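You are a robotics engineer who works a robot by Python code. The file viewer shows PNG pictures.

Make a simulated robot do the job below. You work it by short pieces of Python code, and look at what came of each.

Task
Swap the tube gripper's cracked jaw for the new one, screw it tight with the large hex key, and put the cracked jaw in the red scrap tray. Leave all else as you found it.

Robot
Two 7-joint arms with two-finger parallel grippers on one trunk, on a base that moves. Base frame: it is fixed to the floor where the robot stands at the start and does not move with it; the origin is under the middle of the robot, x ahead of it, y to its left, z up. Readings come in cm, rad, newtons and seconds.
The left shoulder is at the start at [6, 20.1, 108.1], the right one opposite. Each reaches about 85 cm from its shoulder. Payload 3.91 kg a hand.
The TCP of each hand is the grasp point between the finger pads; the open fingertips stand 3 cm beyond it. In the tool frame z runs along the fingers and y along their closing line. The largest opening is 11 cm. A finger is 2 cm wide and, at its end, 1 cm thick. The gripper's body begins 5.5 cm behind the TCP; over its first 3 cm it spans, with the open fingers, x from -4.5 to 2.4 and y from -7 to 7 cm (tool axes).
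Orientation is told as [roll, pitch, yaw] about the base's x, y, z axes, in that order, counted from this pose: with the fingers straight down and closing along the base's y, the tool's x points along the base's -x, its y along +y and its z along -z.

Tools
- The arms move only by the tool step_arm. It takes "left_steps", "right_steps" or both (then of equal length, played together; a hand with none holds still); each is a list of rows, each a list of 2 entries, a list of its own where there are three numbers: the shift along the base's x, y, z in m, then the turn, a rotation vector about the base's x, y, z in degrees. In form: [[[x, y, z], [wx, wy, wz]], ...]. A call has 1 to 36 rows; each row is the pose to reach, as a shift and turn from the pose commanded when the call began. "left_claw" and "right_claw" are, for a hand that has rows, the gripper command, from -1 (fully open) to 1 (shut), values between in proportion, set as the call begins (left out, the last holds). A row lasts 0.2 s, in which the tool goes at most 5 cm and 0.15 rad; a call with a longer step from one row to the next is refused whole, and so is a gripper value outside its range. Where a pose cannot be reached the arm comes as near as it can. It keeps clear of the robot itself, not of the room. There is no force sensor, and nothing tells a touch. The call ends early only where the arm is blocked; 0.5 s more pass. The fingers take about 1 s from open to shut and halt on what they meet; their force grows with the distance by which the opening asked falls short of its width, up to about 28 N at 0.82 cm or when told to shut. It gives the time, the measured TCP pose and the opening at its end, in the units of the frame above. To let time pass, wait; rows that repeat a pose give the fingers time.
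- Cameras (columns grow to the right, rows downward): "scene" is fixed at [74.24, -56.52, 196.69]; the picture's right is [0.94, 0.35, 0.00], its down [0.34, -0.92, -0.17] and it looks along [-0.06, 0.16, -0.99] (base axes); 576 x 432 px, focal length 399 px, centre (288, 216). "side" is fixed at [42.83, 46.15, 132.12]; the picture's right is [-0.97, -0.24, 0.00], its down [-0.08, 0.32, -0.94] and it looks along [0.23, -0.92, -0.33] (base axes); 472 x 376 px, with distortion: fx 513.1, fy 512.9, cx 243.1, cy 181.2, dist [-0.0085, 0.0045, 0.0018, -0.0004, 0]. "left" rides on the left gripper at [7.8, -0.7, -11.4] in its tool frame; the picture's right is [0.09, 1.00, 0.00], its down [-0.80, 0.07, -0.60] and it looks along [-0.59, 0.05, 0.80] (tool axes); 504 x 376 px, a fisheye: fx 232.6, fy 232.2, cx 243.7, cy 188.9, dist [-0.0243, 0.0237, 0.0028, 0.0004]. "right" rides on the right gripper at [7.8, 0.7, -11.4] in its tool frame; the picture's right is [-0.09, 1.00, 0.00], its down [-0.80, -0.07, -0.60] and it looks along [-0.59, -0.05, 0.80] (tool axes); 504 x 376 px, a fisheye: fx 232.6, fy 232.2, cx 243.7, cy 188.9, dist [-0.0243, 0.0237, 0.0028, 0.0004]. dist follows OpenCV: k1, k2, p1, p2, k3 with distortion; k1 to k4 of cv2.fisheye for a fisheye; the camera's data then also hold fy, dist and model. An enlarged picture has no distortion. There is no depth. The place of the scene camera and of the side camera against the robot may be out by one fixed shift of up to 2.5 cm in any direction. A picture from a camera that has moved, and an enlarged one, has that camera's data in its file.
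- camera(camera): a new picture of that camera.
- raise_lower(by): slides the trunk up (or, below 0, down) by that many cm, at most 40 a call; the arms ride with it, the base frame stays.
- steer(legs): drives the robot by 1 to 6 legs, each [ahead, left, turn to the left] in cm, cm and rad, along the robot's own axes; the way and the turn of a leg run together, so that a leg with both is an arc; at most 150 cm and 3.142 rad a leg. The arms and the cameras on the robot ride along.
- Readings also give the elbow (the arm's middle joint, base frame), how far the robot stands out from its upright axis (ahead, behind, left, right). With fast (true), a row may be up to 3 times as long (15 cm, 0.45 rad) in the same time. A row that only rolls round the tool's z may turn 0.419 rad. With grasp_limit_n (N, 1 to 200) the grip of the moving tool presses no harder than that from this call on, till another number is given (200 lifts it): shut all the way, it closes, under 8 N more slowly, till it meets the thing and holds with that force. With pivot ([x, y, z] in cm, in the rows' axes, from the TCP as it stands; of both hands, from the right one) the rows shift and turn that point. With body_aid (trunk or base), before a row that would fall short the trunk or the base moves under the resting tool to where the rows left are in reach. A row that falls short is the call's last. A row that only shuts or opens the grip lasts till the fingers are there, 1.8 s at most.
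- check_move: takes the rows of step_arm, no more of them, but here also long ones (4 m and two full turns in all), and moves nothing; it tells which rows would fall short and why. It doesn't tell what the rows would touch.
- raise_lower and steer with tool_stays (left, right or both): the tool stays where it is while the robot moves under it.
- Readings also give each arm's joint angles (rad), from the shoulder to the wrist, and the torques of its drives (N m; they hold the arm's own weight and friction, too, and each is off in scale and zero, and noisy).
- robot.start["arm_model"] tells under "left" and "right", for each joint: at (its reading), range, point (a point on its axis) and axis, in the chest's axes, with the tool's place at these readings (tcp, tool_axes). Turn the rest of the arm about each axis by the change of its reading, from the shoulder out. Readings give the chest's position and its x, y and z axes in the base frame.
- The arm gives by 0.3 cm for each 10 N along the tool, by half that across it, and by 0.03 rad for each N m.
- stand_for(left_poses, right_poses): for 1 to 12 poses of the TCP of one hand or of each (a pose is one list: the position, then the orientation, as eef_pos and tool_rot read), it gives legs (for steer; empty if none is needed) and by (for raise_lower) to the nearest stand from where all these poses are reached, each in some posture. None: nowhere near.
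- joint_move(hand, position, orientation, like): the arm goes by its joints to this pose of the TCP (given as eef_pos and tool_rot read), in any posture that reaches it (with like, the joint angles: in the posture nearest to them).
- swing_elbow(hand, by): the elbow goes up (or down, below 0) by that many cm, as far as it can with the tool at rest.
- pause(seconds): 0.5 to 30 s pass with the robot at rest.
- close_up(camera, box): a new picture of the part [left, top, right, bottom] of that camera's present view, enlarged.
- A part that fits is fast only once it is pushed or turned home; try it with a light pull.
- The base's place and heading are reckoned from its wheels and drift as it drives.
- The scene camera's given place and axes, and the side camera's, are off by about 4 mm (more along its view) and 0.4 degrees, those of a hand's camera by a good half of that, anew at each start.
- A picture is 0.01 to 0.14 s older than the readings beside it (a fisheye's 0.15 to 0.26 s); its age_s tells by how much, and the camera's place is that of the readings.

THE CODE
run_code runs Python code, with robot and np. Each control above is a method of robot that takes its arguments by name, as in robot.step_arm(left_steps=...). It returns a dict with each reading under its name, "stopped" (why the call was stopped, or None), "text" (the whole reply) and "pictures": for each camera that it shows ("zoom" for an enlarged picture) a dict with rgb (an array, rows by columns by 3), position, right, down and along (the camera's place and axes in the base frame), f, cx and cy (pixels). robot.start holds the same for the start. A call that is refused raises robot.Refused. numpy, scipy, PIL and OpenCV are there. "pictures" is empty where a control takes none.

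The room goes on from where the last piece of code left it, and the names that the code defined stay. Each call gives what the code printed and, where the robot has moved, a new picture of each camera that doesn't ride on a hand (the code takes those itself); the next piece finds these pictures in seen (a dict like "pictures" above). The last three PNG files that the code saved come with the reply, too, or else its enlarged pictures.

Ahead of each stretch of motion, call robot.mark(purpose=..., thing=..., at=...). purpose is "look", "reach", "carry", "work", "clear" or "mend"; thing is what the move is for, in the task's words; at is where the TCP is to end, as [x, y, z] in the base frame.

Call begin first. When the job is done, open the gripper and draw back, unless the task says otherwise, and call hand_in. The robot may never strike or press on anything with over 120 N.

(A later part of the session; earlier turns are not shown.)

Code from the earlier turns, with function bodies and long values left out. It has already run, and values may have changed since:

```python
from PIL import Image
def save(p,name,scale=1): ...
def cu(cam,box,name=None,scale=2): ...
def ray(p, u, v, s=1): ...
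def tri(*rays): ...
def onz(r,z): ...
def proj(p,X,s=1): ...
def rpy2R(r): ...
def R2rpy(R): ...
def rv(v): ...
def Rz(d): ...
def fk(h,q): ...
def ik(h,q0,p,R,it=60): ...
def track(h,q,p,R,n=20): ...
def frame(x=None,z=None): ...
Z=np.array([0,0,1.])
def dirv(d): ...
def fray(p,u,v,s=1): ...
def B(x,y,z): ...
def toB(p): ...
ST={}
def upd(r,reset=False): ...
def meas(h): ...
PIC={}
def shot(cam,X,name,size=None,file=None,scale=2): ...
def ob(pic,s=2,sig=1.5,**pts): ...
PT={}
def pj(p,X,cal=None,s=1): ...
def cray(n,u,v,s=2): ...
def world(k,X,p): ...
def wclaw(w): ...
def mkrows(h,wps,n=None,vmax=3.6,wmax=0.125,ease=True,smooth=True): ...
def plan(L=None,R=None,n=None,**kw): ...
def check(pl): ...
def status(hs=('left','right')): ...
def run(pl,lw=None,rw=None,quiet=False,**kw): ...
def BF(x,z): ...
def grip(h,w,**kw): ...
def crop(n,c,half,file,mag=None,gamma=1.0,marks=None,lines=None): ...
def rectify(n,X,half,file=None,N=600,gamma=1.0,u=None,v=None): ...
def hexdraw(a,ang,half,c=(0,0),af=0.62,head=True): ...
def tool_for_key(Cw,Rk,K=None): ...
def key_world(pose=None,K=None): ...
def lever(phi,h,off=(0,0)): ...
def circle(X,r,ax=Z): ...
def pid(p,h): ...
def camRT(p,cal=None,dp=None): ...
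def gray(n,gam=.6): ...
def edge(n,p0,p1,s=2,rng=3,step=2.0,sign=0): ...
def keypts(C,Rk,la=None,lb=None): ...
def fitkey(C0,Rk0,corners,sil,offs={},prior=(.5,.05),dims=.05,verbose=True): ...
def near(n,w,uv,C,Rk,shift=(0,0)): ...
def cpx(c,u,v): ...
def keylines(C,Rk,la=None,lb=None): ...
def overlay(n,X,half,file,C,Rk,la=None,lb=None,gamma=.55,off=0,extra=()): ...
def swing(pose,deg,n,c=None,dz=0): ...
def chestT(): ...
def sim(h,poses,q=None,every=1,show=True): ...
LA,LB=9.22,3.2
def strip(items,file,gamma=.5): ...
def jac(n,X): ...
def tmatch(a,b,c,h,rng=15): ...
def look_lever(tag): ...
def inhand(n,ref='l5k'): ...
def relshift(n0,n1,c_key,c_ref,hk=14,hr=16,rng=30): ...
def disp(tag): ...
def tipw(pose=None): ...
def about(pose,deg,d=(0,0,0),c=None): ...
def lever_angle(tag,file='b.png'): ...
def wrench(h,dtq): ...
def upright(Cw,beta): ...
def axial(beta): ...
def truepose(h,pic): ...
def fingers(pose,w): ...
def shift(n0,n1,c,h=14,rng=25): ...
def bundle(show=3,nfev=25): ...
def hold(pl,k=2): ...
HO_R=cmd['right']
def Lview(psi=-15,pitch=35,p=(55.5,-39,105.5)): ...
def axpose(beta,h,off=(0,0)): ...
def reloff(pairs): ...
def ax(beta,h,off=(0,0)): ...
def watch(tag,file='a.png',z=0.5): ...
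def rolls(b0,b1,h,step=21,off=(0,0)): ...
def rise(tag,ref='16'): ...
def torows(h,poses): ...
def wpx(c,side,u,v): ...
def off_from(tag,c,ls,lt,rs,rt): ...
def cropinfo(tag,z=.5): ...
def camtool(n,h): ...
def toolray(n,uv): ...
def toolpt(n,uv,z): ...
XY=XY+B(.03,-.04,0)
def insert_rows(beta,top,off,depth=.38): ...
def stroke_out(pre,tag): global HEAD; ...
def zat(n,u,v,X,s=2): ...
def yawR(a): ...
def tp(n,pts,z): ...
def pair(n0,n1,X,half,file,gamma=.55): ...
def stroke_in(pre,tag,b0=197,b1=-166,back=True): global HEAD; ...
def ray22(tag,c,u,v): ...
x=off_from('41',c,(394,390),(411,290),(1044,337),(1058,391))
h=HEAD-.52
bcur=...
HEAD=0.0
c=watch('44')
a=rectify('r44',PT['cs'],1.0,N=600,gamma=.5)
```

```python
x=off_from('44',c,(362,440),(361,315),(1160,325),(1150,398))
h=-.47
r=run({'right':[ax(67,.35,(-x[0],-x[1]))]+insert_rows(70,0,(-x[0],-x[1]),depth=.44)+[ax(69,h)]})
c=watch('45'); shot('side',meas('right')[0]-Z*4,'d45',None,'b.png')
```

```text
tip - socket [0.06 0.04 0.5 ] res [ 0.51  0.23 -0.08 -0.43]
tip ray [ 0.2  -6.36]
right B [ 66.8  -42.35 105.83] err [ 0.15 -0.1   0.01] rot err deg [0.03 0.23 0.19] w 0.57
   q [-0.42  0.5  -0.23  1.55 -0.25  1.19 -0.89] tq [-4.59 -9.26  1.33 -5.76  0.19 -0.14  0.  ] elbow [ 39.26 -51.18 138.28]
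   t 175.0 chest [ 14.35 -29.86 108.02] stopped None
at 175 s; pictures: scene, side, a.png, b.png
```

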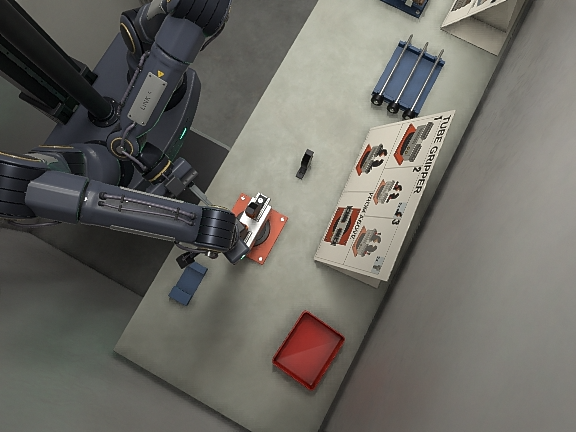

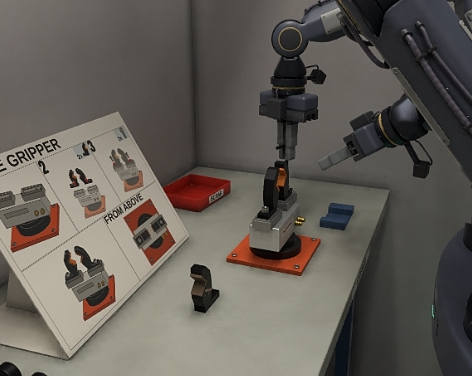

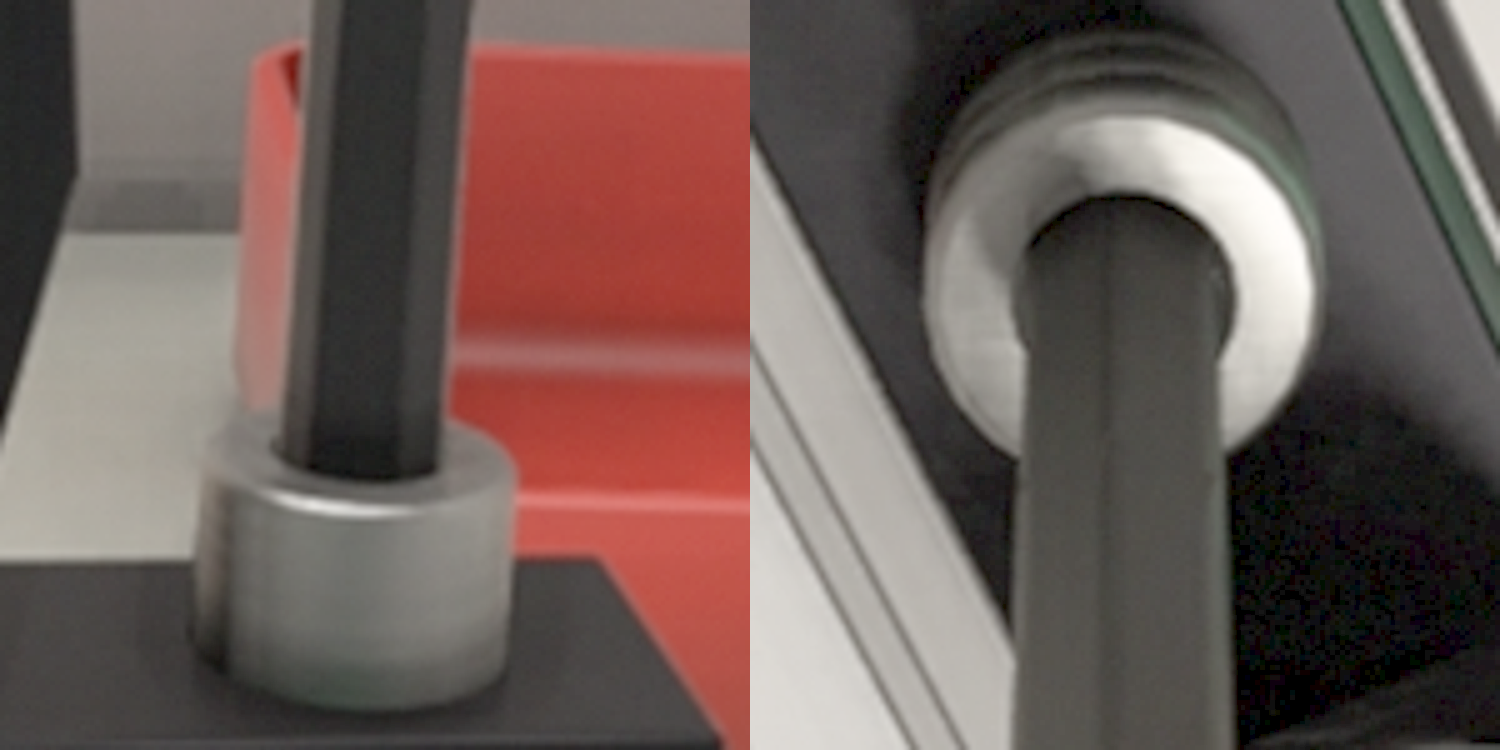

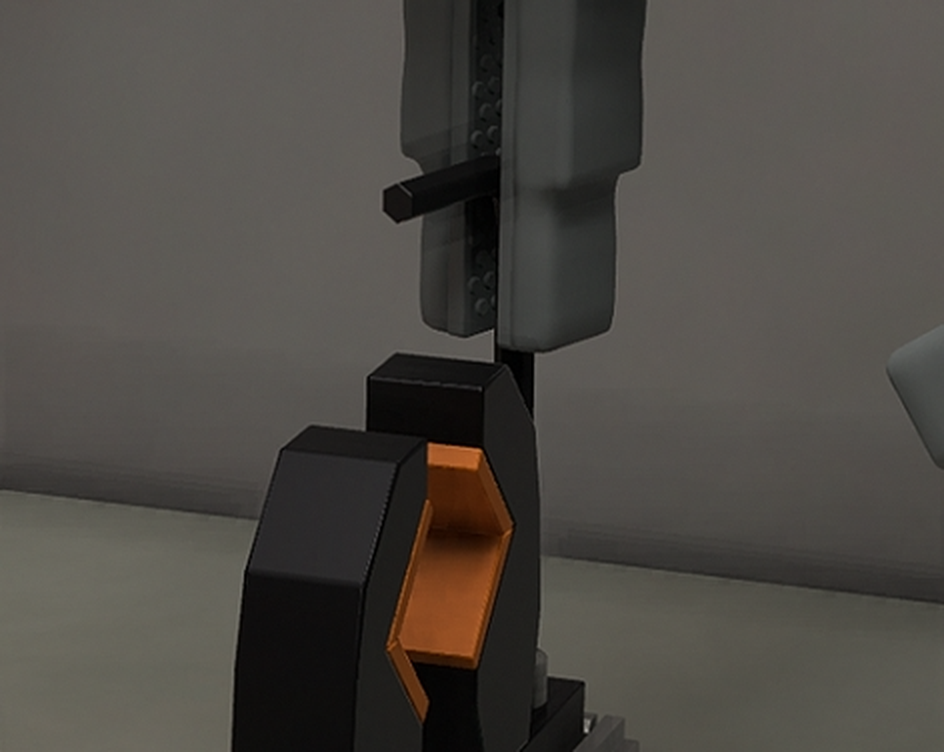

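```python
Xside=meas('right')[0]-Z*4
def keyangle(tag,u,v):
    o,d=cray('d'+tag,u,v); c0=XY+B(.06,-.03,0)
    # point on the ray at distance LB from the axis, on the camera's side
    dd=d[:2]; oo=(o-c0)[:2]; a=dd@dd; b=2*oo@dd; cq=oo@oo-LB**2; t=(-b-np.sqrt(b*b-4*a*cq))/(2*a); q=toB(o+d*t-c0); return np.degrees(np.arctan2(q[1],q[0]))
print('start',keyangle('45',398,202))
robot.mark(purpose='work',thing='tighten the new jaw\'s screw with the large hex key',at=list(ax(50,h)[0]))
bcur=69; ims=[]
for i,b in enumerate((59,51)):
    r=run({'right':[ax((bcur+b)/2,h),ax(b,h)]}); bcur=b
    shot('side',Xside,'d46%d'%i,None,'ab'[i]+'.png')
    if ST['right_joint torques'][6]>0.3 or ST['right_width']>0.66: break
print(bcur)
```

```text
start 69.88880330891371
right B [ 66.82 -42.36 105.84] err [ 0.16 -0.1   0.02] rot err deg [0.02 0.26 0.28] w 0.57
   q [-0.45  0.51 -0.26  1.55 -0.23  1.18 -0.73] tq [-4.56 -8.78  1.06 -6.29  0.3  -0.33  0.2 ] elbow [ 38.99 -51.29 138.26]
   t 175.9 chest [ 14.34 -29.79 108.11] stopped None
right B [ 66.83 -42.36 105.83] err [ 0.17 -0.1   0.01] rot err deg [0.18 0.22 0.72] w 0.58
   q [-0.46  0.51 -0.29  1.55 -0.22  1.18 -0.6 ] tq [-4.22 -8.64  1.22 -5.98  0.27 -0.49  0.21] elbow [ 39.11 -50.83 138.41]
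   t 176.5 chest [ 14.33 -29.79 108.11] stopped None
51
at 176 s; pictures: scene, side, a.png, b.png
```

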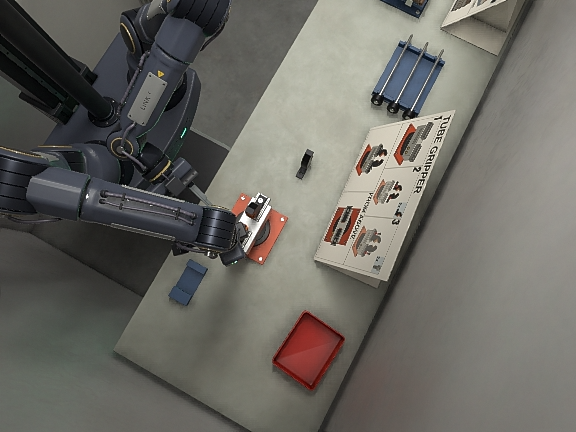

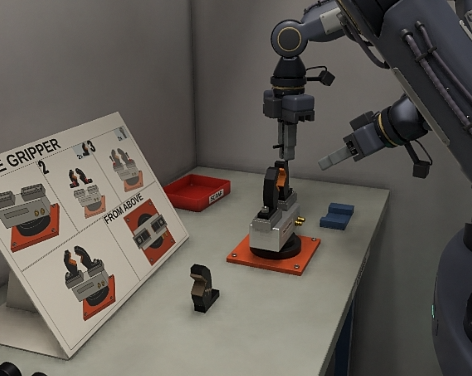

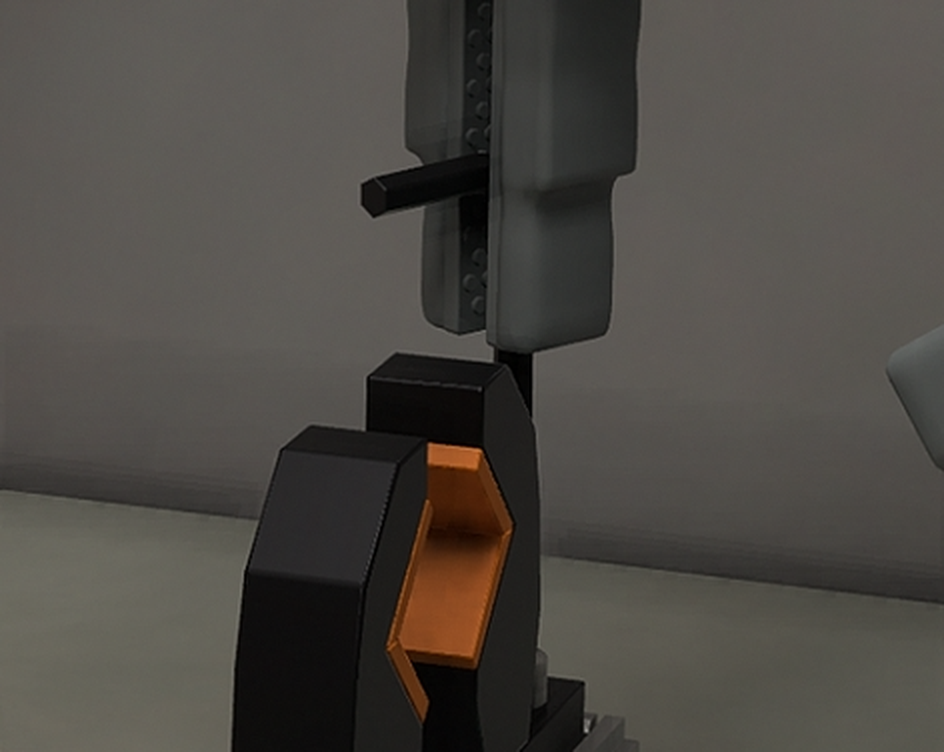

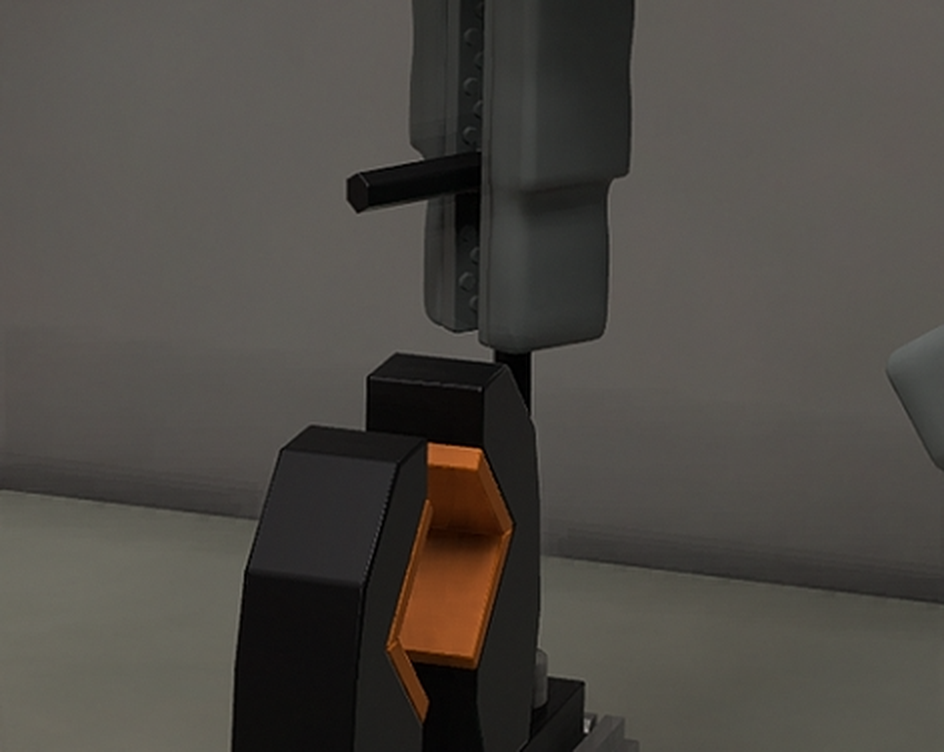

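```python
print(keyangle('460',374,197),keyangle('461',358,192))
for i,b in enumerate((41,31)):
    r=run({'right':[ax((bcur+b)/2,h),ax(b,h)]}); bcur=b
    shot('side',Xside,'d47%d'%i,None,'ab'[i]+'.png')
    if ST['right_joint torques'][6]>0.34 or ST['right_width']>0.66: break
print(bcur); watch('47','c.png'); rise('47')
```

```text
60.26408427488867 52.62620116203263
right B [ 66.8  -42.34 105.83] err [ 0.14 -0.09  0.01] rot err deg [-0.16  0.09  0.52] w 0.56
   q [-0.49  0.51 -0.33  1.55 -0.2   1.18 -0.44] tq [-4.66 -9.31  1.16 -5.64  0.24 -0.45  0.25] elbow [ 38.8  -50.15 138.27]
   t 177.2 chest [ 14.33 -29.79 108.11] stopped None
right B [ 66.78 -42.36 105.83] err [ 0.13 -0.1   0.01] rot err deg [-0.18 -0.04  0.55] w 0.61
   q [-0.51  0.52 -0.36  1.56 -0.19  1.17 -0.28] tq [-3.65 -8.64  0.95 -6.38  0.42 -0.33  0.31] elbow [ 38.86 -50.23 138.31]
   t 177.9 chest [ 14.33 -29.78 108.11] stopped None
31
head rise cm 0.007 side px -0.9 match 0.98 0.99
at 178 s; pictures: scene, side, a.png, b.png, c.png
```

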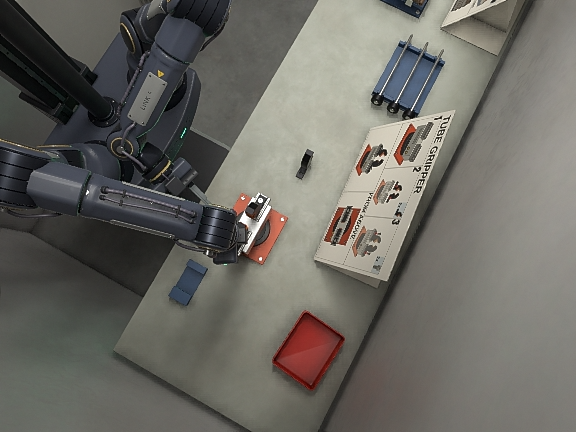

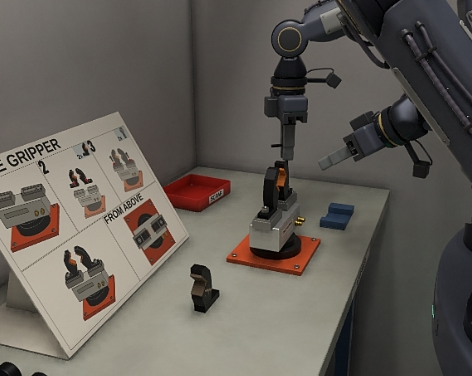

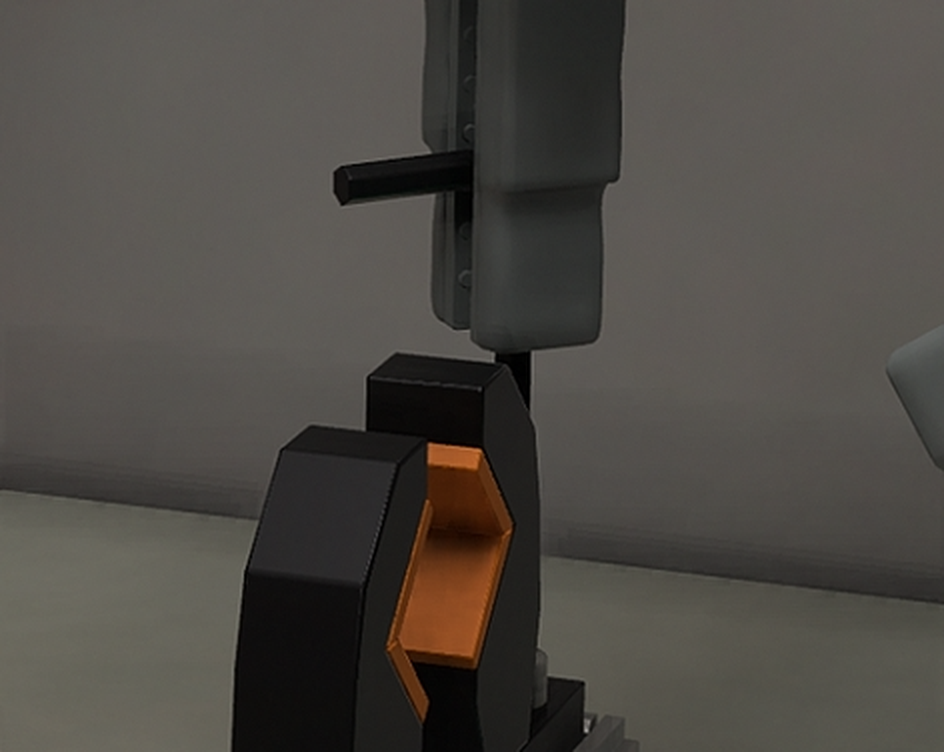

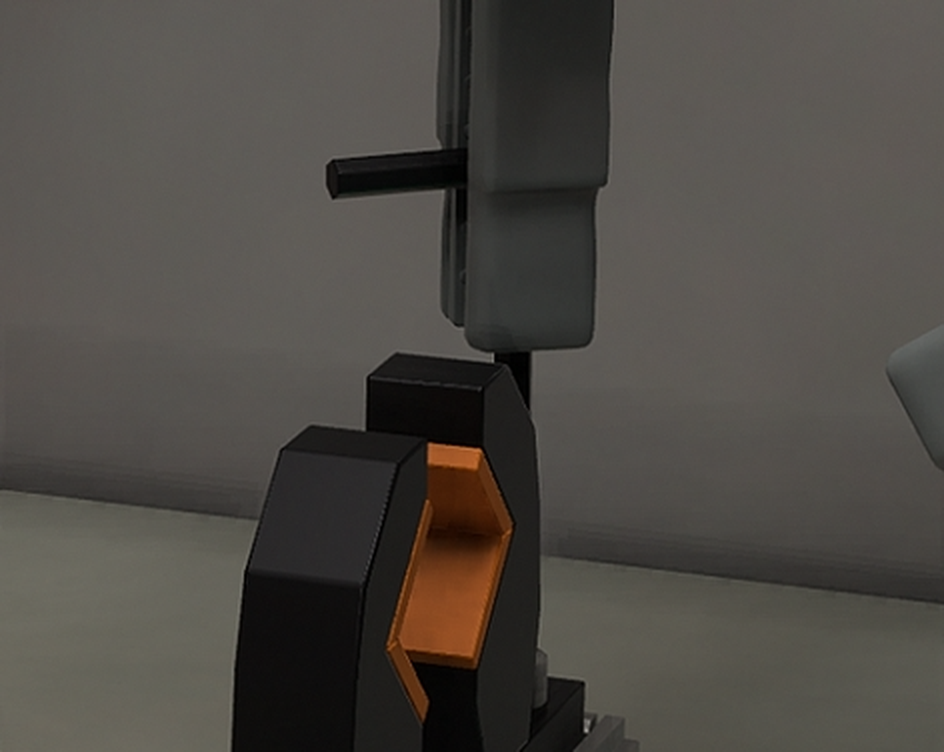

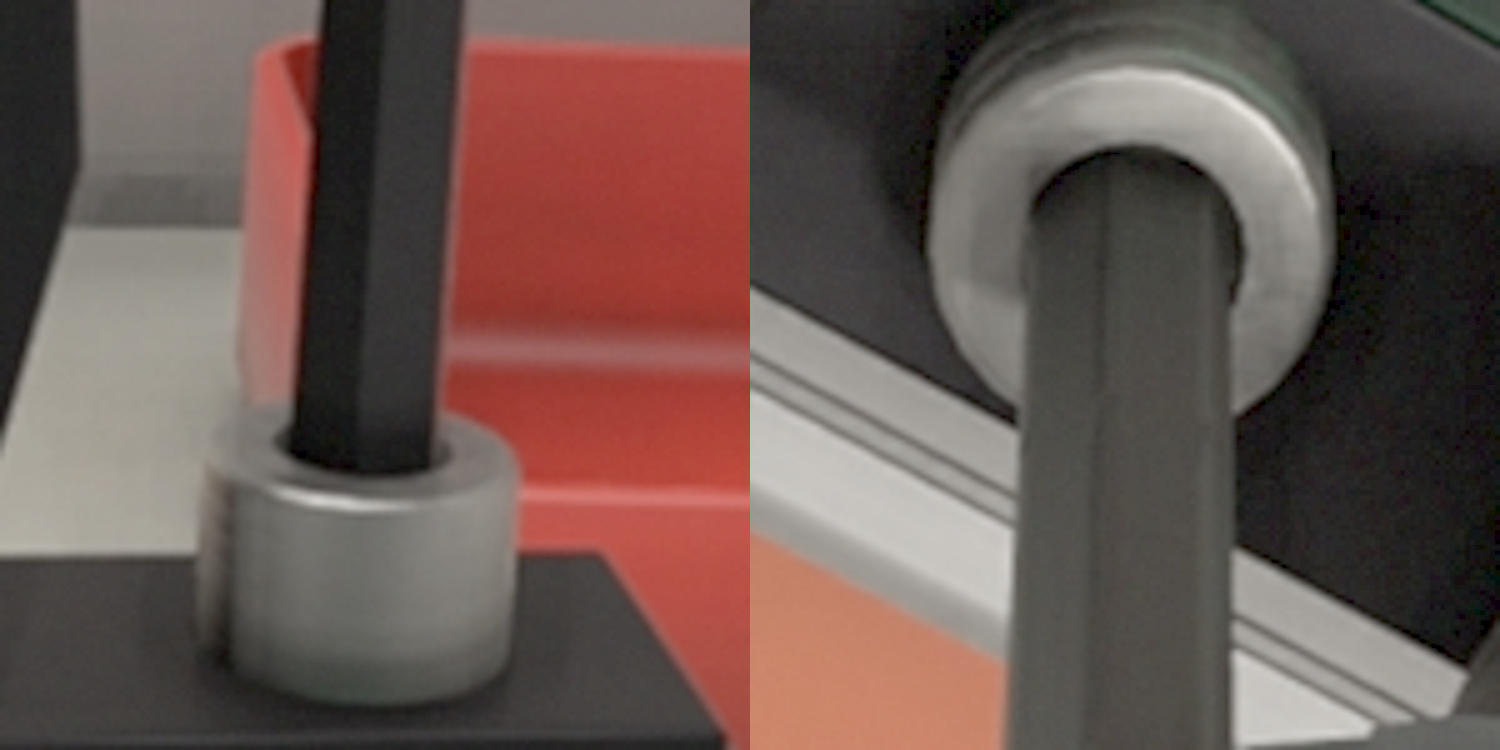

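```python
print(keyangle('470',342,185),keyangle('471',333,179))
robot.mark(purpose='carry',thing='large hex key out of the socket, to pass it to the left hand',at=list(HO_R[0]))
r=run({'right':[ax(36,h),ax(40,h+.15),ax(40,h+.6),ax(40,h+1.4,(-.2,-.4)),ax(40,h+2.6,(-.6,-1.2)),ax(40,h+3.2,(-.8,-1.6)),ax(40,h+3.2,(-.8,-1.6)),ax(40,h+3.2,(-.8,-1.6))]})
c=watch('48'); rise('48')
a=rectify('r48',PT['cs'],1.0,N=600,gamma=.5); Image.fromarray(np.hstack([a,hexdraw(a,42,1.0)])).save('b.png')
```

```text
42.91731039674617 35.20319916431405
right B [ 65.9  -43.88 109.04] err [ 0.04 -0.02  0.02] rot err deg [ 0.04 -0.04  0.2 ] w 0.54
   q [-0.49  0.44 -0.33  1.54 -0.22  1.25 -0.43] tq [-4.39 -8.78  1.36 -6.39  0.01  0.14 -0.02] elbow [ 36.88 -51.54 139.21]
   t 179.6 chest [ 14.38 -29.79 108.11] stopped None
head rise cm 0.01 side px -1.0 match 0.93 0.98
at 180 s; pictures: scene, side, a.png, b.png
```

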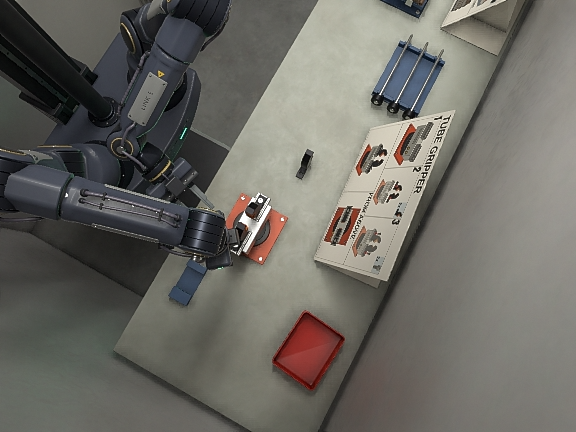

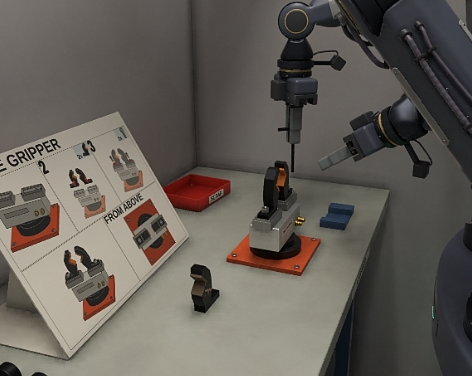

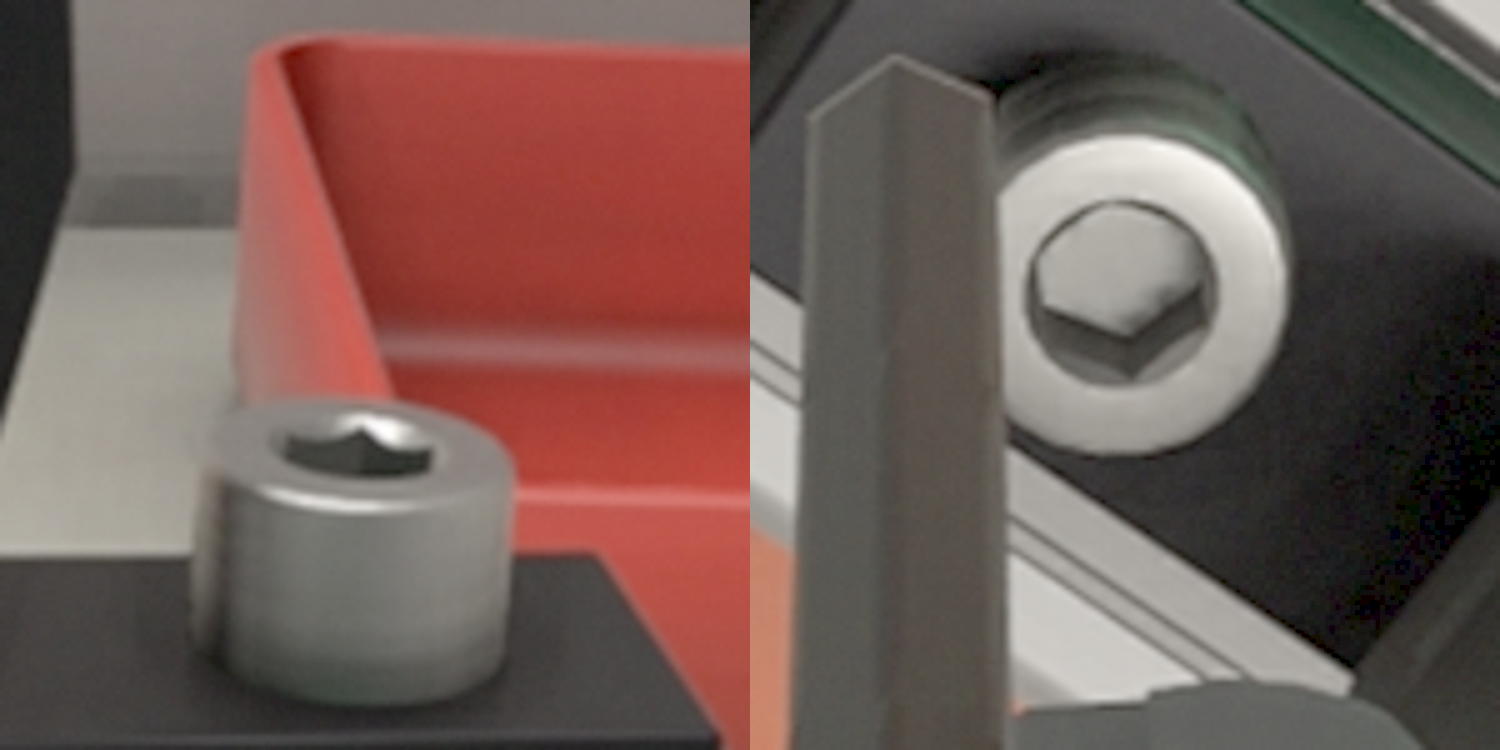

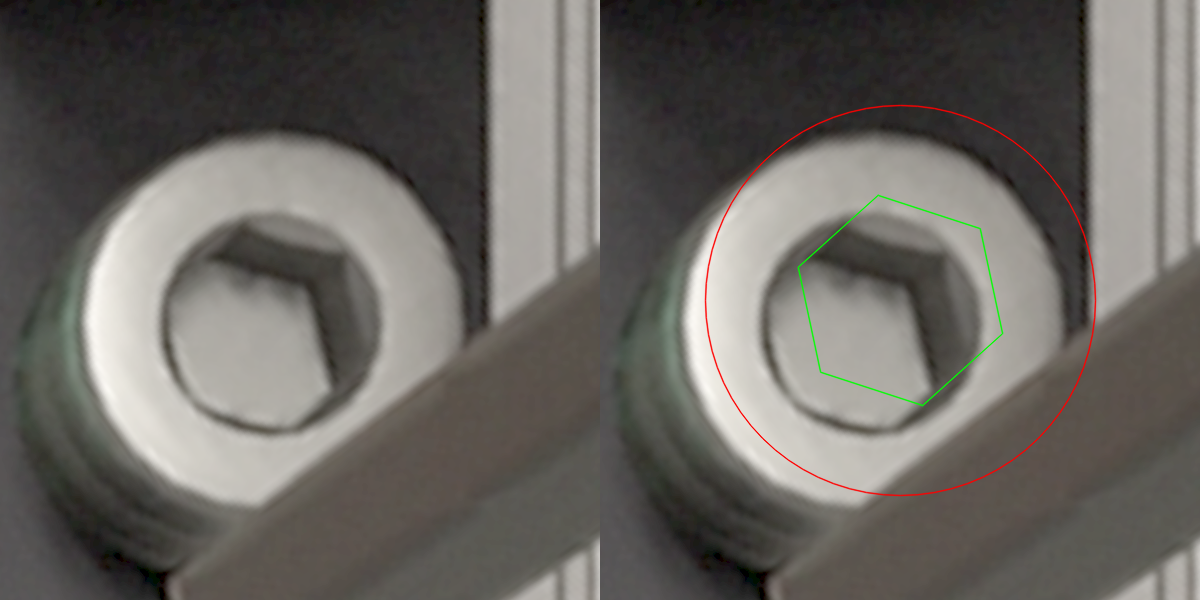

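```python
import inspect
r=robot.camera(camera='scene'); save(r['pictures']['scene'],'a.png',2)
r=robot.camera(camera='side'); save(r['pictures']['side'],'b.png',2)
r=robot.camera(camera='left'); save(r['pictures']['left'],'c.png',2)
status()
print(robot.start['arm_model']['left'])
```

```text
left B [ 55.63 -39.   105.47] err [ 0.13  0.   -0.03] rot err deg [ 0.05 -0.08  0.23] w 3.37
   q [-0.46  0.79  0.79  2.1  -1.86  1.25  2.05] tq [ -3.3  -11.61   2.73  -5.1   -0.75   0.6    0.04] elbow [ 45.72  -8.91 133.93]
right B [ 65.9  -43.88 109.04] err [ 0.04 -0.02  0.02] rot err deg [ 0.04 -0.04  0.2 ] w 0.54
   q [-0.49  0.44 -0.33  1.54 -0.22  1.25 -0.43] tq [-4.39 -8.78  1.36 -6.39  0.01  0.14 -0.02] elbow [ 36.88 -51.54 139.21]
   t 179.6 chest [ 14.38 -29.79 108.11] stopped None
{'at': [-0.77301, 0.65956, -0.09215, 1.17688, -0.21066, 1.53572, 0.72553], 'range': [[-2.25147, 2.25147], [-1.46608, 2.05949], [-2.56563, 2.56563], [0.03491, 2.6529], [-2.86234, 2.86234], [-2.00713, 2.00713], [-3.00197, 3.00197]], 'point': [[5.89, 14.71, -15.1], [5.87, 20.25, 0.01], [10.31, 18.93, 9.03], [20.66, 15.85, 30.08], [28.13, 9.23, 29.75], [44.0, -4.84, 29.04], [44.01, -4.84, 22.04]], 'axis': [[-0.0011, 0.3438, 0.939], [0.6986, 0.6722, -0.2453], [-0.4376, 0.1301, -0.8897], [0.6435, 0.7364, -0.2088], [-0.7479, 0.663, 0.0334], [0.6634, 0.7483, 0.0002], [-0.0014, 0.0009, 1.0]], 'slides': [False, False, False, False, False, False, False], 'tcp': [44.02, -4.86, 8.54], 'tool_axes': [[-1.0, -0.0001, -0.0014], [-0.0001, 1.0, -0.0009], [0.0014, -0.0009, -1.0]]}
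at 180 s; pictures: a.png, b.png, c.png
```

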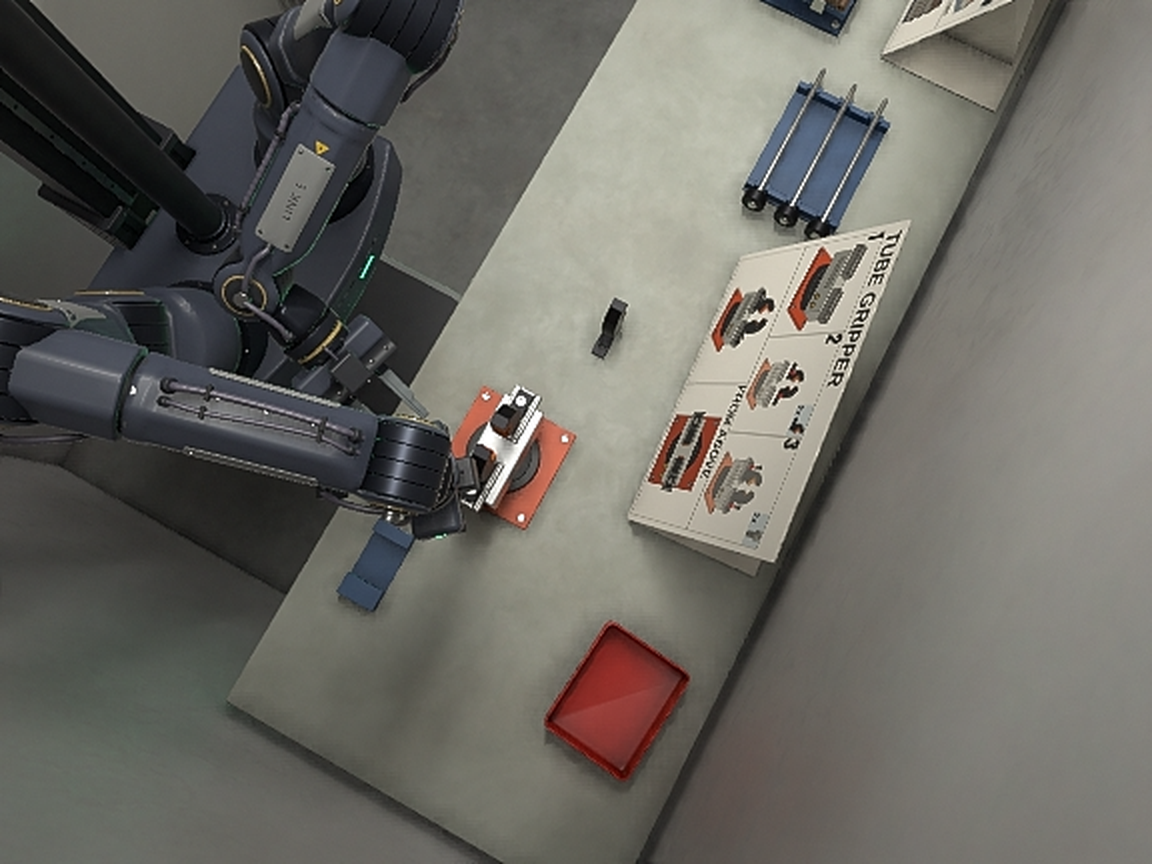

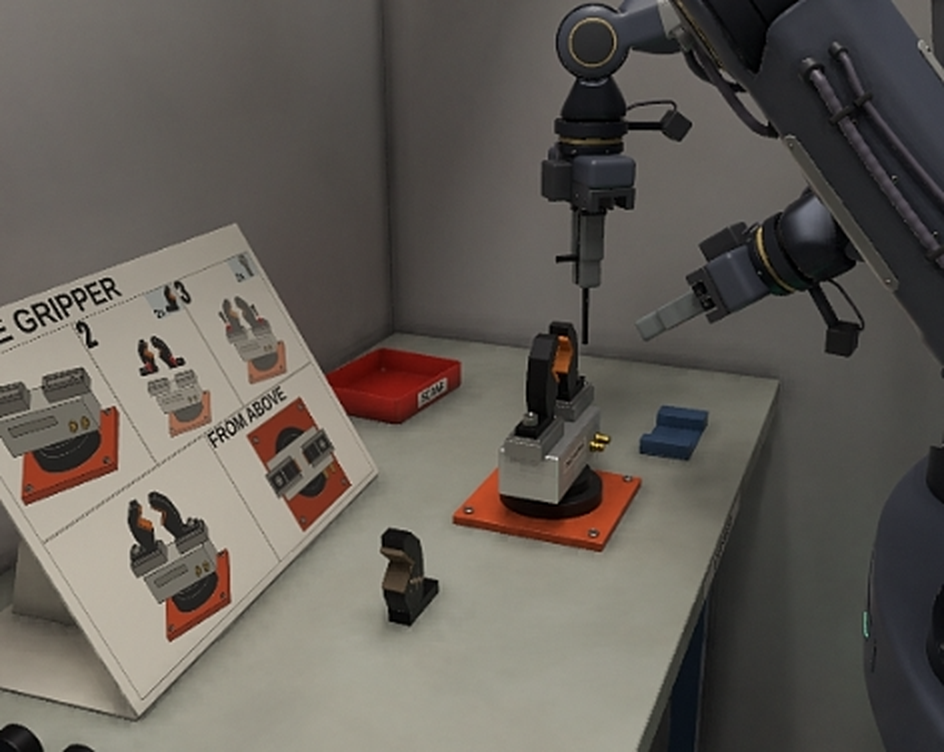

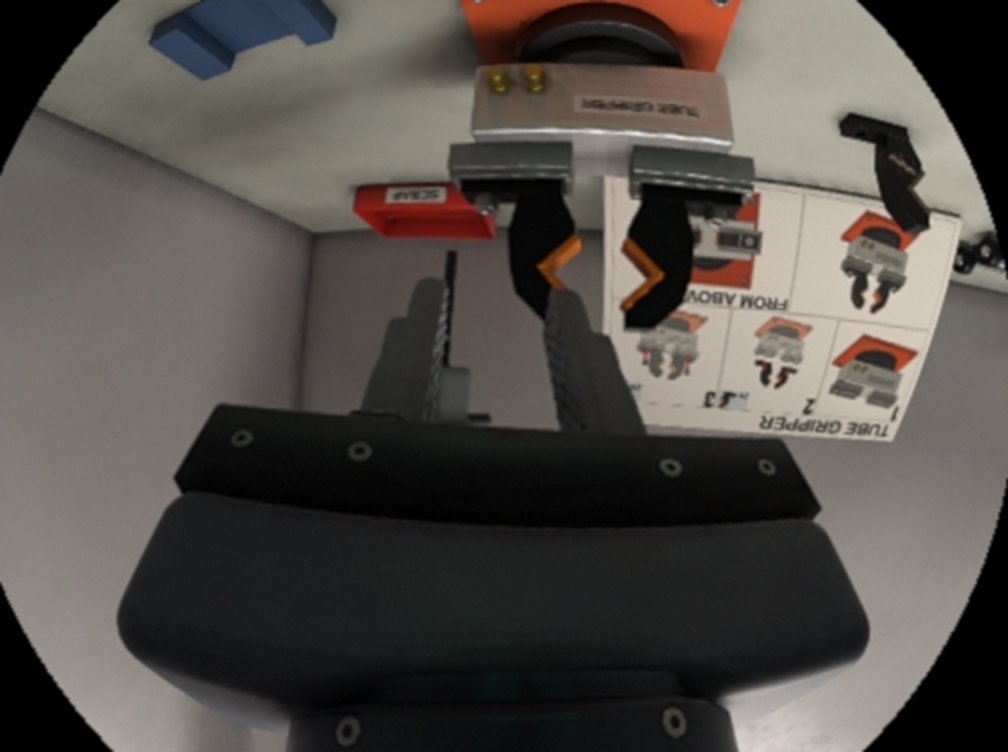

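```python
np.set_printoptions(precision=2,suppress=True,linewidth=200)
for n,z in PIC.items():
    if 'poseL' in z:
        pl,Rl=z['poseL']; pr,Rr=z['poseR']
        print(n,z.get('cam'),'L',toB(pl),'z',toB(Rl[:,2]),'x',toB(Rl[:,0]),'| R',toB(pr),'z',toB(Rr[:,2]),'x',toB(Rr[:,0]))
    else: print(n)
```

```text
[ 0.98 -0.21  0.  ]
l29 left L [55.72 14.63 97.58] z [-0.  0. -1.] x [0.1  0.99 0.  ] | R [ 73.1  -57.84 112.95] z [-0. -0. -1.] x [ 0.98 -0.21 -0.  ]
d29 side L [55.72 14.63 97.58] z [-0.  0. -1.] x [0.1  0.99 0.  ] | R [ 73.1  -57.84 112.95] z [-0. -0. -1.] x [ 0.98 -0.21 -0.  ]
s29 scene L [55.72 14.63 97.58] z [-0.  0. -1.] x [0.1  0.99 0.  ] | R [ 73.1  -57.84 112.95] z [-0. -0. -1.] x [ 0.98 -0.21 -0.  ]
l30 left L [55.55 14.7  92.34] z [ 0.  0. -1.] x [0.09 1.   0.  ] | R [ 73.1  -57.84 112.94] z [-0. -0. -1.] x [ 0.98 -0.21 -0.  ]
l31 left L [ 66.61 -39.1  103.29] z [-0. -0. -1.] x [ 0. -1.  0.] | R [ 73.05 -58.07 113.01] z [-0. -0. -1.] x [ 0.98 -0.21 -0.  ]
r31 right L [ 66.61 -39.1  103.29] z [-0. -0. -1.] x [ 0. -1.  0.] | R [ 73.05 -58.07 113.01] z [-0. -0. -1.] x [ 0.98 -0.21 -0.  ]
d31 side L [ 66.61 -39.1  103.29] z [-0. -0. -1.] x [ 0. -1.  0.] | R [ 73.05 -58.07 113.01] z [-0. -0. -1.] x [ 0.98 -0.21 -0.  ]
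l32 left L [ 66.61 -39.04 102.26] z [ 0. -0. -1.] x [ 0. -1.  0.] | R [ 73.04 -58.06 113.01] z [-0. -0. -1.] x [ 0.98 -0.21  0.  ]
r32 right L [ 66.61 -39.04 102.26] z [ 0. -0. -1.] x [ 0. -1.  0.] | R [ 73.04 -58.06 113.01] z [-0. -0. -1.] x [ 0.98 -0.21  0.  ]
d32 side L [ 66.61 -39.04 102.26] z [ 0. -0. -1.] x [ 0. -1.  0.] | R [ 73.04 -58.06 113.01] z [-0. -0. -1.] x [ 0.98 -0.21  0.  ]
l33 left L [ 71.23 -15.71  91.86] z [-0.01  0.   -1.  ] x [ 0. -1. -0.] | R [ 73.09 -57.86 113.01] z [-0. -0. -1.] x [ 0.98 -0.21  0.  ]
d33 side L [ 71.23 -15.71  91.86] z [-0.01  0.   -1.  ] x [ 0. -1. -0.] | R [ 73.09 -57.86 113.01] z [-0. -0. -1.] x [ 0.98 -0.21  0.  ]
r33 right L [ 71.23 -15.71  91.86] z [-0.01  0.   -1.  ] x [ 0. -1. -0.] | R [ 73.09 -57.86 113.01] z [-0. -0. -1.] x [ 0.98 -0.21  0.  ]
s33 scene L [ 71.23 -15.71  91.86] z [-0.01  0.   -1.  ] x [ 0. -1. -0.] | R [ 73.09 -57.86 113.01] z [-0. -0. -1.] x [ 0.98 -0.21  0.  ]
l34 left L [ 71.19 -15.83  92.34] z [-0. -0. -1.] x [ 0. -1.  0.] | R [ 73.11 -57.87 113.01] z [-0. -0. -1.] x [ 0.98 -0.21  0.  ]
d34 side L [ 71.19 -15.83  92.34] z [-0. -0. -1.] x [ 0. -1.  0.] | R [ 73.11 -57.87 113.01] z [-0. -0. -1.] x [ 0.98 -0.21  0.  ]
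l35 left L [ 66.65 -42.79 102.46] z [-0. -0. -1.] x [ 0. -1.  0.] | R [ 73.05 -57.97 112.96] z [-0. -0. -1.] x [ 0.98 -0.21  0.  ]
r35 right L [ 66.65 -42.79 102.46] z [-0. -0. -1.] x [ 0. -1.  0.] | R [ 73.05 -57.97 112.96] z [-0. -0. -1.] x [ 0.98 -0.21  0.  ]
d35 side L [ 66.65 -42.79 102.46] z [-0. -0. -1.] x [ 0. -1.  0.] | R [ 73.05 -57.97 112.96] z [-0. -0. -1.] x [ 0.98 -0.21  0.  ]
l35b left L [ 66.65 -42.79 102.46] z [-0. -0. -1.] x [ 0. -1.  0.] | R [ 73.05 -57.97 112.96] z [-0. -0. -1.] x [ 0.98 -0.21  0.  ]
l36 left L [ 66.72 -42.58  99.9 ] z [-0. -0. -1.] x [ 0. -1.  0.] | R [ 73.   -57.98 112.98] z [-0. -0. -1.] x [ 0.98 -0.21  0.  ]
d36 side L [ 66.72 -42.58  99.9 ] z [-0. -0. -1.] x [ 0. -1.  0.] | R [ 73.   -57.98 112.98] z [-0. -0. -1.] x [ 0.98 -0.21  0.  ]
l37 left L [ 55.6  -39.07 105.37] z [ 0.79 -0.21 -0.57] x [-0.55  0.15 -0.82] | R [ 66.68 -42.27 107.42] z [-0.  0. -1.] x [ 0.97  0.25 -0.  ]
r37 right L [ 55.6  -39.07 105.37] z [ 0.79 -0.21 -0.57] x [-0.55  0.15 -0.82] | R [ 66.68 -42.27 107.42] z [-0.  0. -1.] x [ 0.97  0.25 -0.  ]
l38 left L [ 55.6  -39.09 105.39] z [ 0.79 -0.21 -0.57] x [-0.55  0.15 -0.82] | R [ 66.69 -42.21 106.45] z [-0. -0. -1.] x [ 0.96  0.29 -0.  ]
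r38 right L [ 55.6  -39.09 105.39] z [ 0.79 -0.21 -0.57] x [-0.55  0.15 -0.82] | R [ 66.69 -42.21 106.45] z [-0. -0. -1.] x [ 0.96  0.29 -0.  ]
d38 side L [ 55.6  -39.09 105.39] z [ 0.79 -0.21 -0.57] x [-0.55  0.15 -0.82] | R [ 66.69 -42.21 106.45] z [-0. -0. -1.] x [ 0.96  0.29 -0.  ]
l38b left L [ 55.6  -39.09 105.39] z [ 0.79 -0.21 -0.57] x [-0.55  0.15 -0.82] | R [ 66.69 -42.21 106.45] z [-0. -0. -1.] x [ 0.96  0.29 -0.  ]
l39a left L [ 55.6  -39.03 105.39] z [ 0.79 -0.21 -0.57] x [-0.55  0.15 -0.82] | R [ 66.9  -42.24 107.05] z [-0. -0. -1.] x [ 0.96  0.29 -0.  ]
r39a right L [ 55.6  -39.03 105.39] z [ 0.79 -0.21 -0.57] x [-0.55  0.15 -0.82] | R [ 66.9  -42.24 107.05] z [-0. -0. -1.] x [ 0.96  0.29 -0.  ]
l39 left L [ 55.61 -39.06 105.39] z [ 0.79 -0.21 -0.57] x [-0.55  0.15 -0.82] | R [ 66.75 -42.32 107.17] z [-0.  0. -1.] x [ 0.96  0.29 -0.  ]
r39 right L [ 55.61 -39.06 105.39] z [ 0.79 -0.21 -0.57] x [-0.55  0.15 -0.82] | R [ 66.75 -42.32 107.17] z [-0.  0. -1.] x [ 0.96  0.29 -0.  ]
l40a left L [ 55.61 -39.03 105.38] z [ 0.79 -0.21 -0.57] x [-0.55  0.15 -0.82] | R [ 66.85 -42.43 106.96] z [-0.01 -0.   -1.  ] x [ 0.96  0.29 -0.  ]
r40a right L [ 55.61 -39.03 105.38] z [ 0.79 -0.21 -0.57] x [-0.55  0.15 -0.82] | R [ 66.85 -42.43 106.96] z [-0.01 -0.   -1.  ] x [ 0.96  0.29 -0.  ]
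l40 left L [ 55.62 -39.06 105.38] z [ 0.79 -0.21 -0.57] x [-0.55  0.15 -0.82] | R [ 66.88 -42.43 107.  ] z [-0. -0. -1.] x [ 0.95  0.3  -0.  ]
r40 right L [ 55.62 -39.06 105.38] z [ 0.79 -0.21 -0.57] x [-0.55  0.15 -0.82] | R [ 66.88 -42.43 107.  ] z [-0. -0. -1.] x [ 0.95  0.3  -0.  ]
l41a left L [ 55.6  -39.03 105.38] z [ 0.79 -0.21 -0.57] x [-0.55  0.15 -0.82] | R [ 66.86 -42.34 106.86] z [-0.01 -0.   -1.  ] x [ 0.96  0.29 -0.01]
r41a right L [ 55.6  -39.03 105.38] z [ 0.79 -0.21 -0.57] x [-0.55  0.15 -0.82] | R [ 66.86 -42.34 106.86] z [-0.01 -0.   -1.  ] x [ 0.96  0.29 -0.01]
l41 left L [ 55.61 -39.06 105.39] z [ 0.79 -0.21 -0.57] x [-0.55  0.15 -0.82] | R [ 66.7  -42.29 106.75] z [-0. -0. -1.] x [ 0.95  0.3  -0.  ]
r41 right L [ 55.61 -39.06 105.39] z [ 0.79 -0.21 -0.57] x [-0.55  0.15 -0.82] | R [ 66.7  -42.29 106.75] z [-0. -0. -1.] x [ 0.95  0.3  -0.  ]
l42 left L [ 55.61 -39.04 105.39] z [ 0.79 -0.21 -0.57] x [-0.55  0.15 -0.82] | R [ 66.67 -42.29 105.86] z [-0. -0. -1.] x [ 0.88  0.47 -0.  ]
r42 right L [ 55.61 -39.04 105.39] z [ 0.79 -0.21 -0.57] x [-0.55  0.15 -0.82] | R [ 66.67 -42.29 105.86] z [-0. -0. -1.] x [ 0.88  0.47 -0.  ]
l43 left L [ 55.63 -38.97 105.48] z [ 0.79 -0.21 -0.57] x [-0.55  0.15 -0.82] | R [ 66.72 -42.27 105.86] z [-0.01  0.   -1.  ] x [ 1.    0.01 -0.  ]
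r43 right L [ 55.63 -38.97 105.48] z [ 0.79 -0.21 -0.57] x [-0.55  0.15 -0.82] | R [ 66.72 -42.27 105.86] z [-0.01  0.   -1.  ] x [ 1.    0.01 -0.  ]
l44 left L [ 55.62 -39.   105.48] z [ 0.79 -0.21 -0.57] x [-0.55  0.15 -0.82] | R [ 66.8  -42.34 106.84] z [ 0.  0. -1.] x [-0.45 -0.89 -0.  ]
r44 right L [ 55.62 -39.   105.48] z [ 0.79 -0.21 -0.57] x [-0.55  0.15 -0.82] | R [ 66.8  -42.34 106.84] z [ 0.  0. -1.] x [-0.45 -0.89 -0.  ]
l45 left L [ 55.59 -39.   105.48] z [ 0.79 -0.21 -0.57] x [-0.55  0.15 -0.82] | R [ 66.8  -42.35 105.83] z [-0.  0. -1.] x [-0.36 -0.93  0.  ]
r45 right L [ 55.59 -39.   105.48] z [ 0.79 -0.21 -0.57] x [-0.55  0.15 -0.82] | R [ 66.8  -42.35 105.83] z [-0.  0. -1.] x [-0.36 -0.93  0.  ]
d45 side L [ 55.59 -39.   105.48] z [ 0.79 -0.21 -0.57] x [-0.55  0.15 -0.82] | R [ 66.8  -42.35 105.83] z [-0.  0. -1.] x [-0.36 -0.93  0.  ]
d460 side L [ 55.6  -39.   105.47] z [ 0.79 -0.21 -0.57] x [-0.55  0.15 -0.82] | R [ 66.82 -42.36 105.84] z [-0.  0. -1.] x [-0.51 -0.86  0.  ]
d461 side L [ 55.6  -39.   105.47] z [ 0.79 -0.21 -0.57] x [-0.55  0.15 -0.82] | R [ 66.83 -42.36 105.83] z [-0.  0. -1.] x [-0.62 -0.78  0.  ]
d470 side L [ 55.6  -39.   105.48] z [ 0.79 -0.21 -0.57] x [-0.55  0.15 -0.82] | R [ 66.8  -42.34 105.83] z [-0. -0. -1.] x [-0.75 -0.66  0.  ]
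d471 side L [ 55.6  -38.99 105.48] z [ 0.79 -0.21 -0.57] x [-0.55  0.15 -0.82] | R [ 66.78 -42.36 105.83] z [ 0. -0. -1.] x [-0.85 -0.52  0.  ]
l47 left L [ 55.6  -38.99 105.48] z [ 0.79 -0.21 -0.57] x [-0.55  0.15 -0.82] | R [ 66.78 -42.36 105.83] z [ 0. -0. -1.] x [-0.85 -0.52  0.  ]
r47 right L [ 55.6  -38.99 105.48] z [ 0.79 -0.21 -0.57] x [-0.55  0.15 -0.82] | R [ 66.78 -42.36 105.83] z [ 0. -0. -1.] x [-0.85 -0.52  0.  ]
l48 left L [ 55.63 -39.   105.47] z [ 0.79 -0.21 -0.57] x [-0.55  0.15 -0.82] | R [ 65.9  -43.88 109.04] z [ 0.  0. -1.] x [-0.76 -0.65 -0.  ]
r48 right L [ 55.63 -39.   105.47] z [ 0.79 -0.21 -0.57] x [-0.55  0.15 -0.82] | R [ 65.9  -43.88 109.04] z [ 0.  0. -1.] x [-0.76 -0.65 -0.  ]
at 180 s; pictures: none, as the robot has not moved
```

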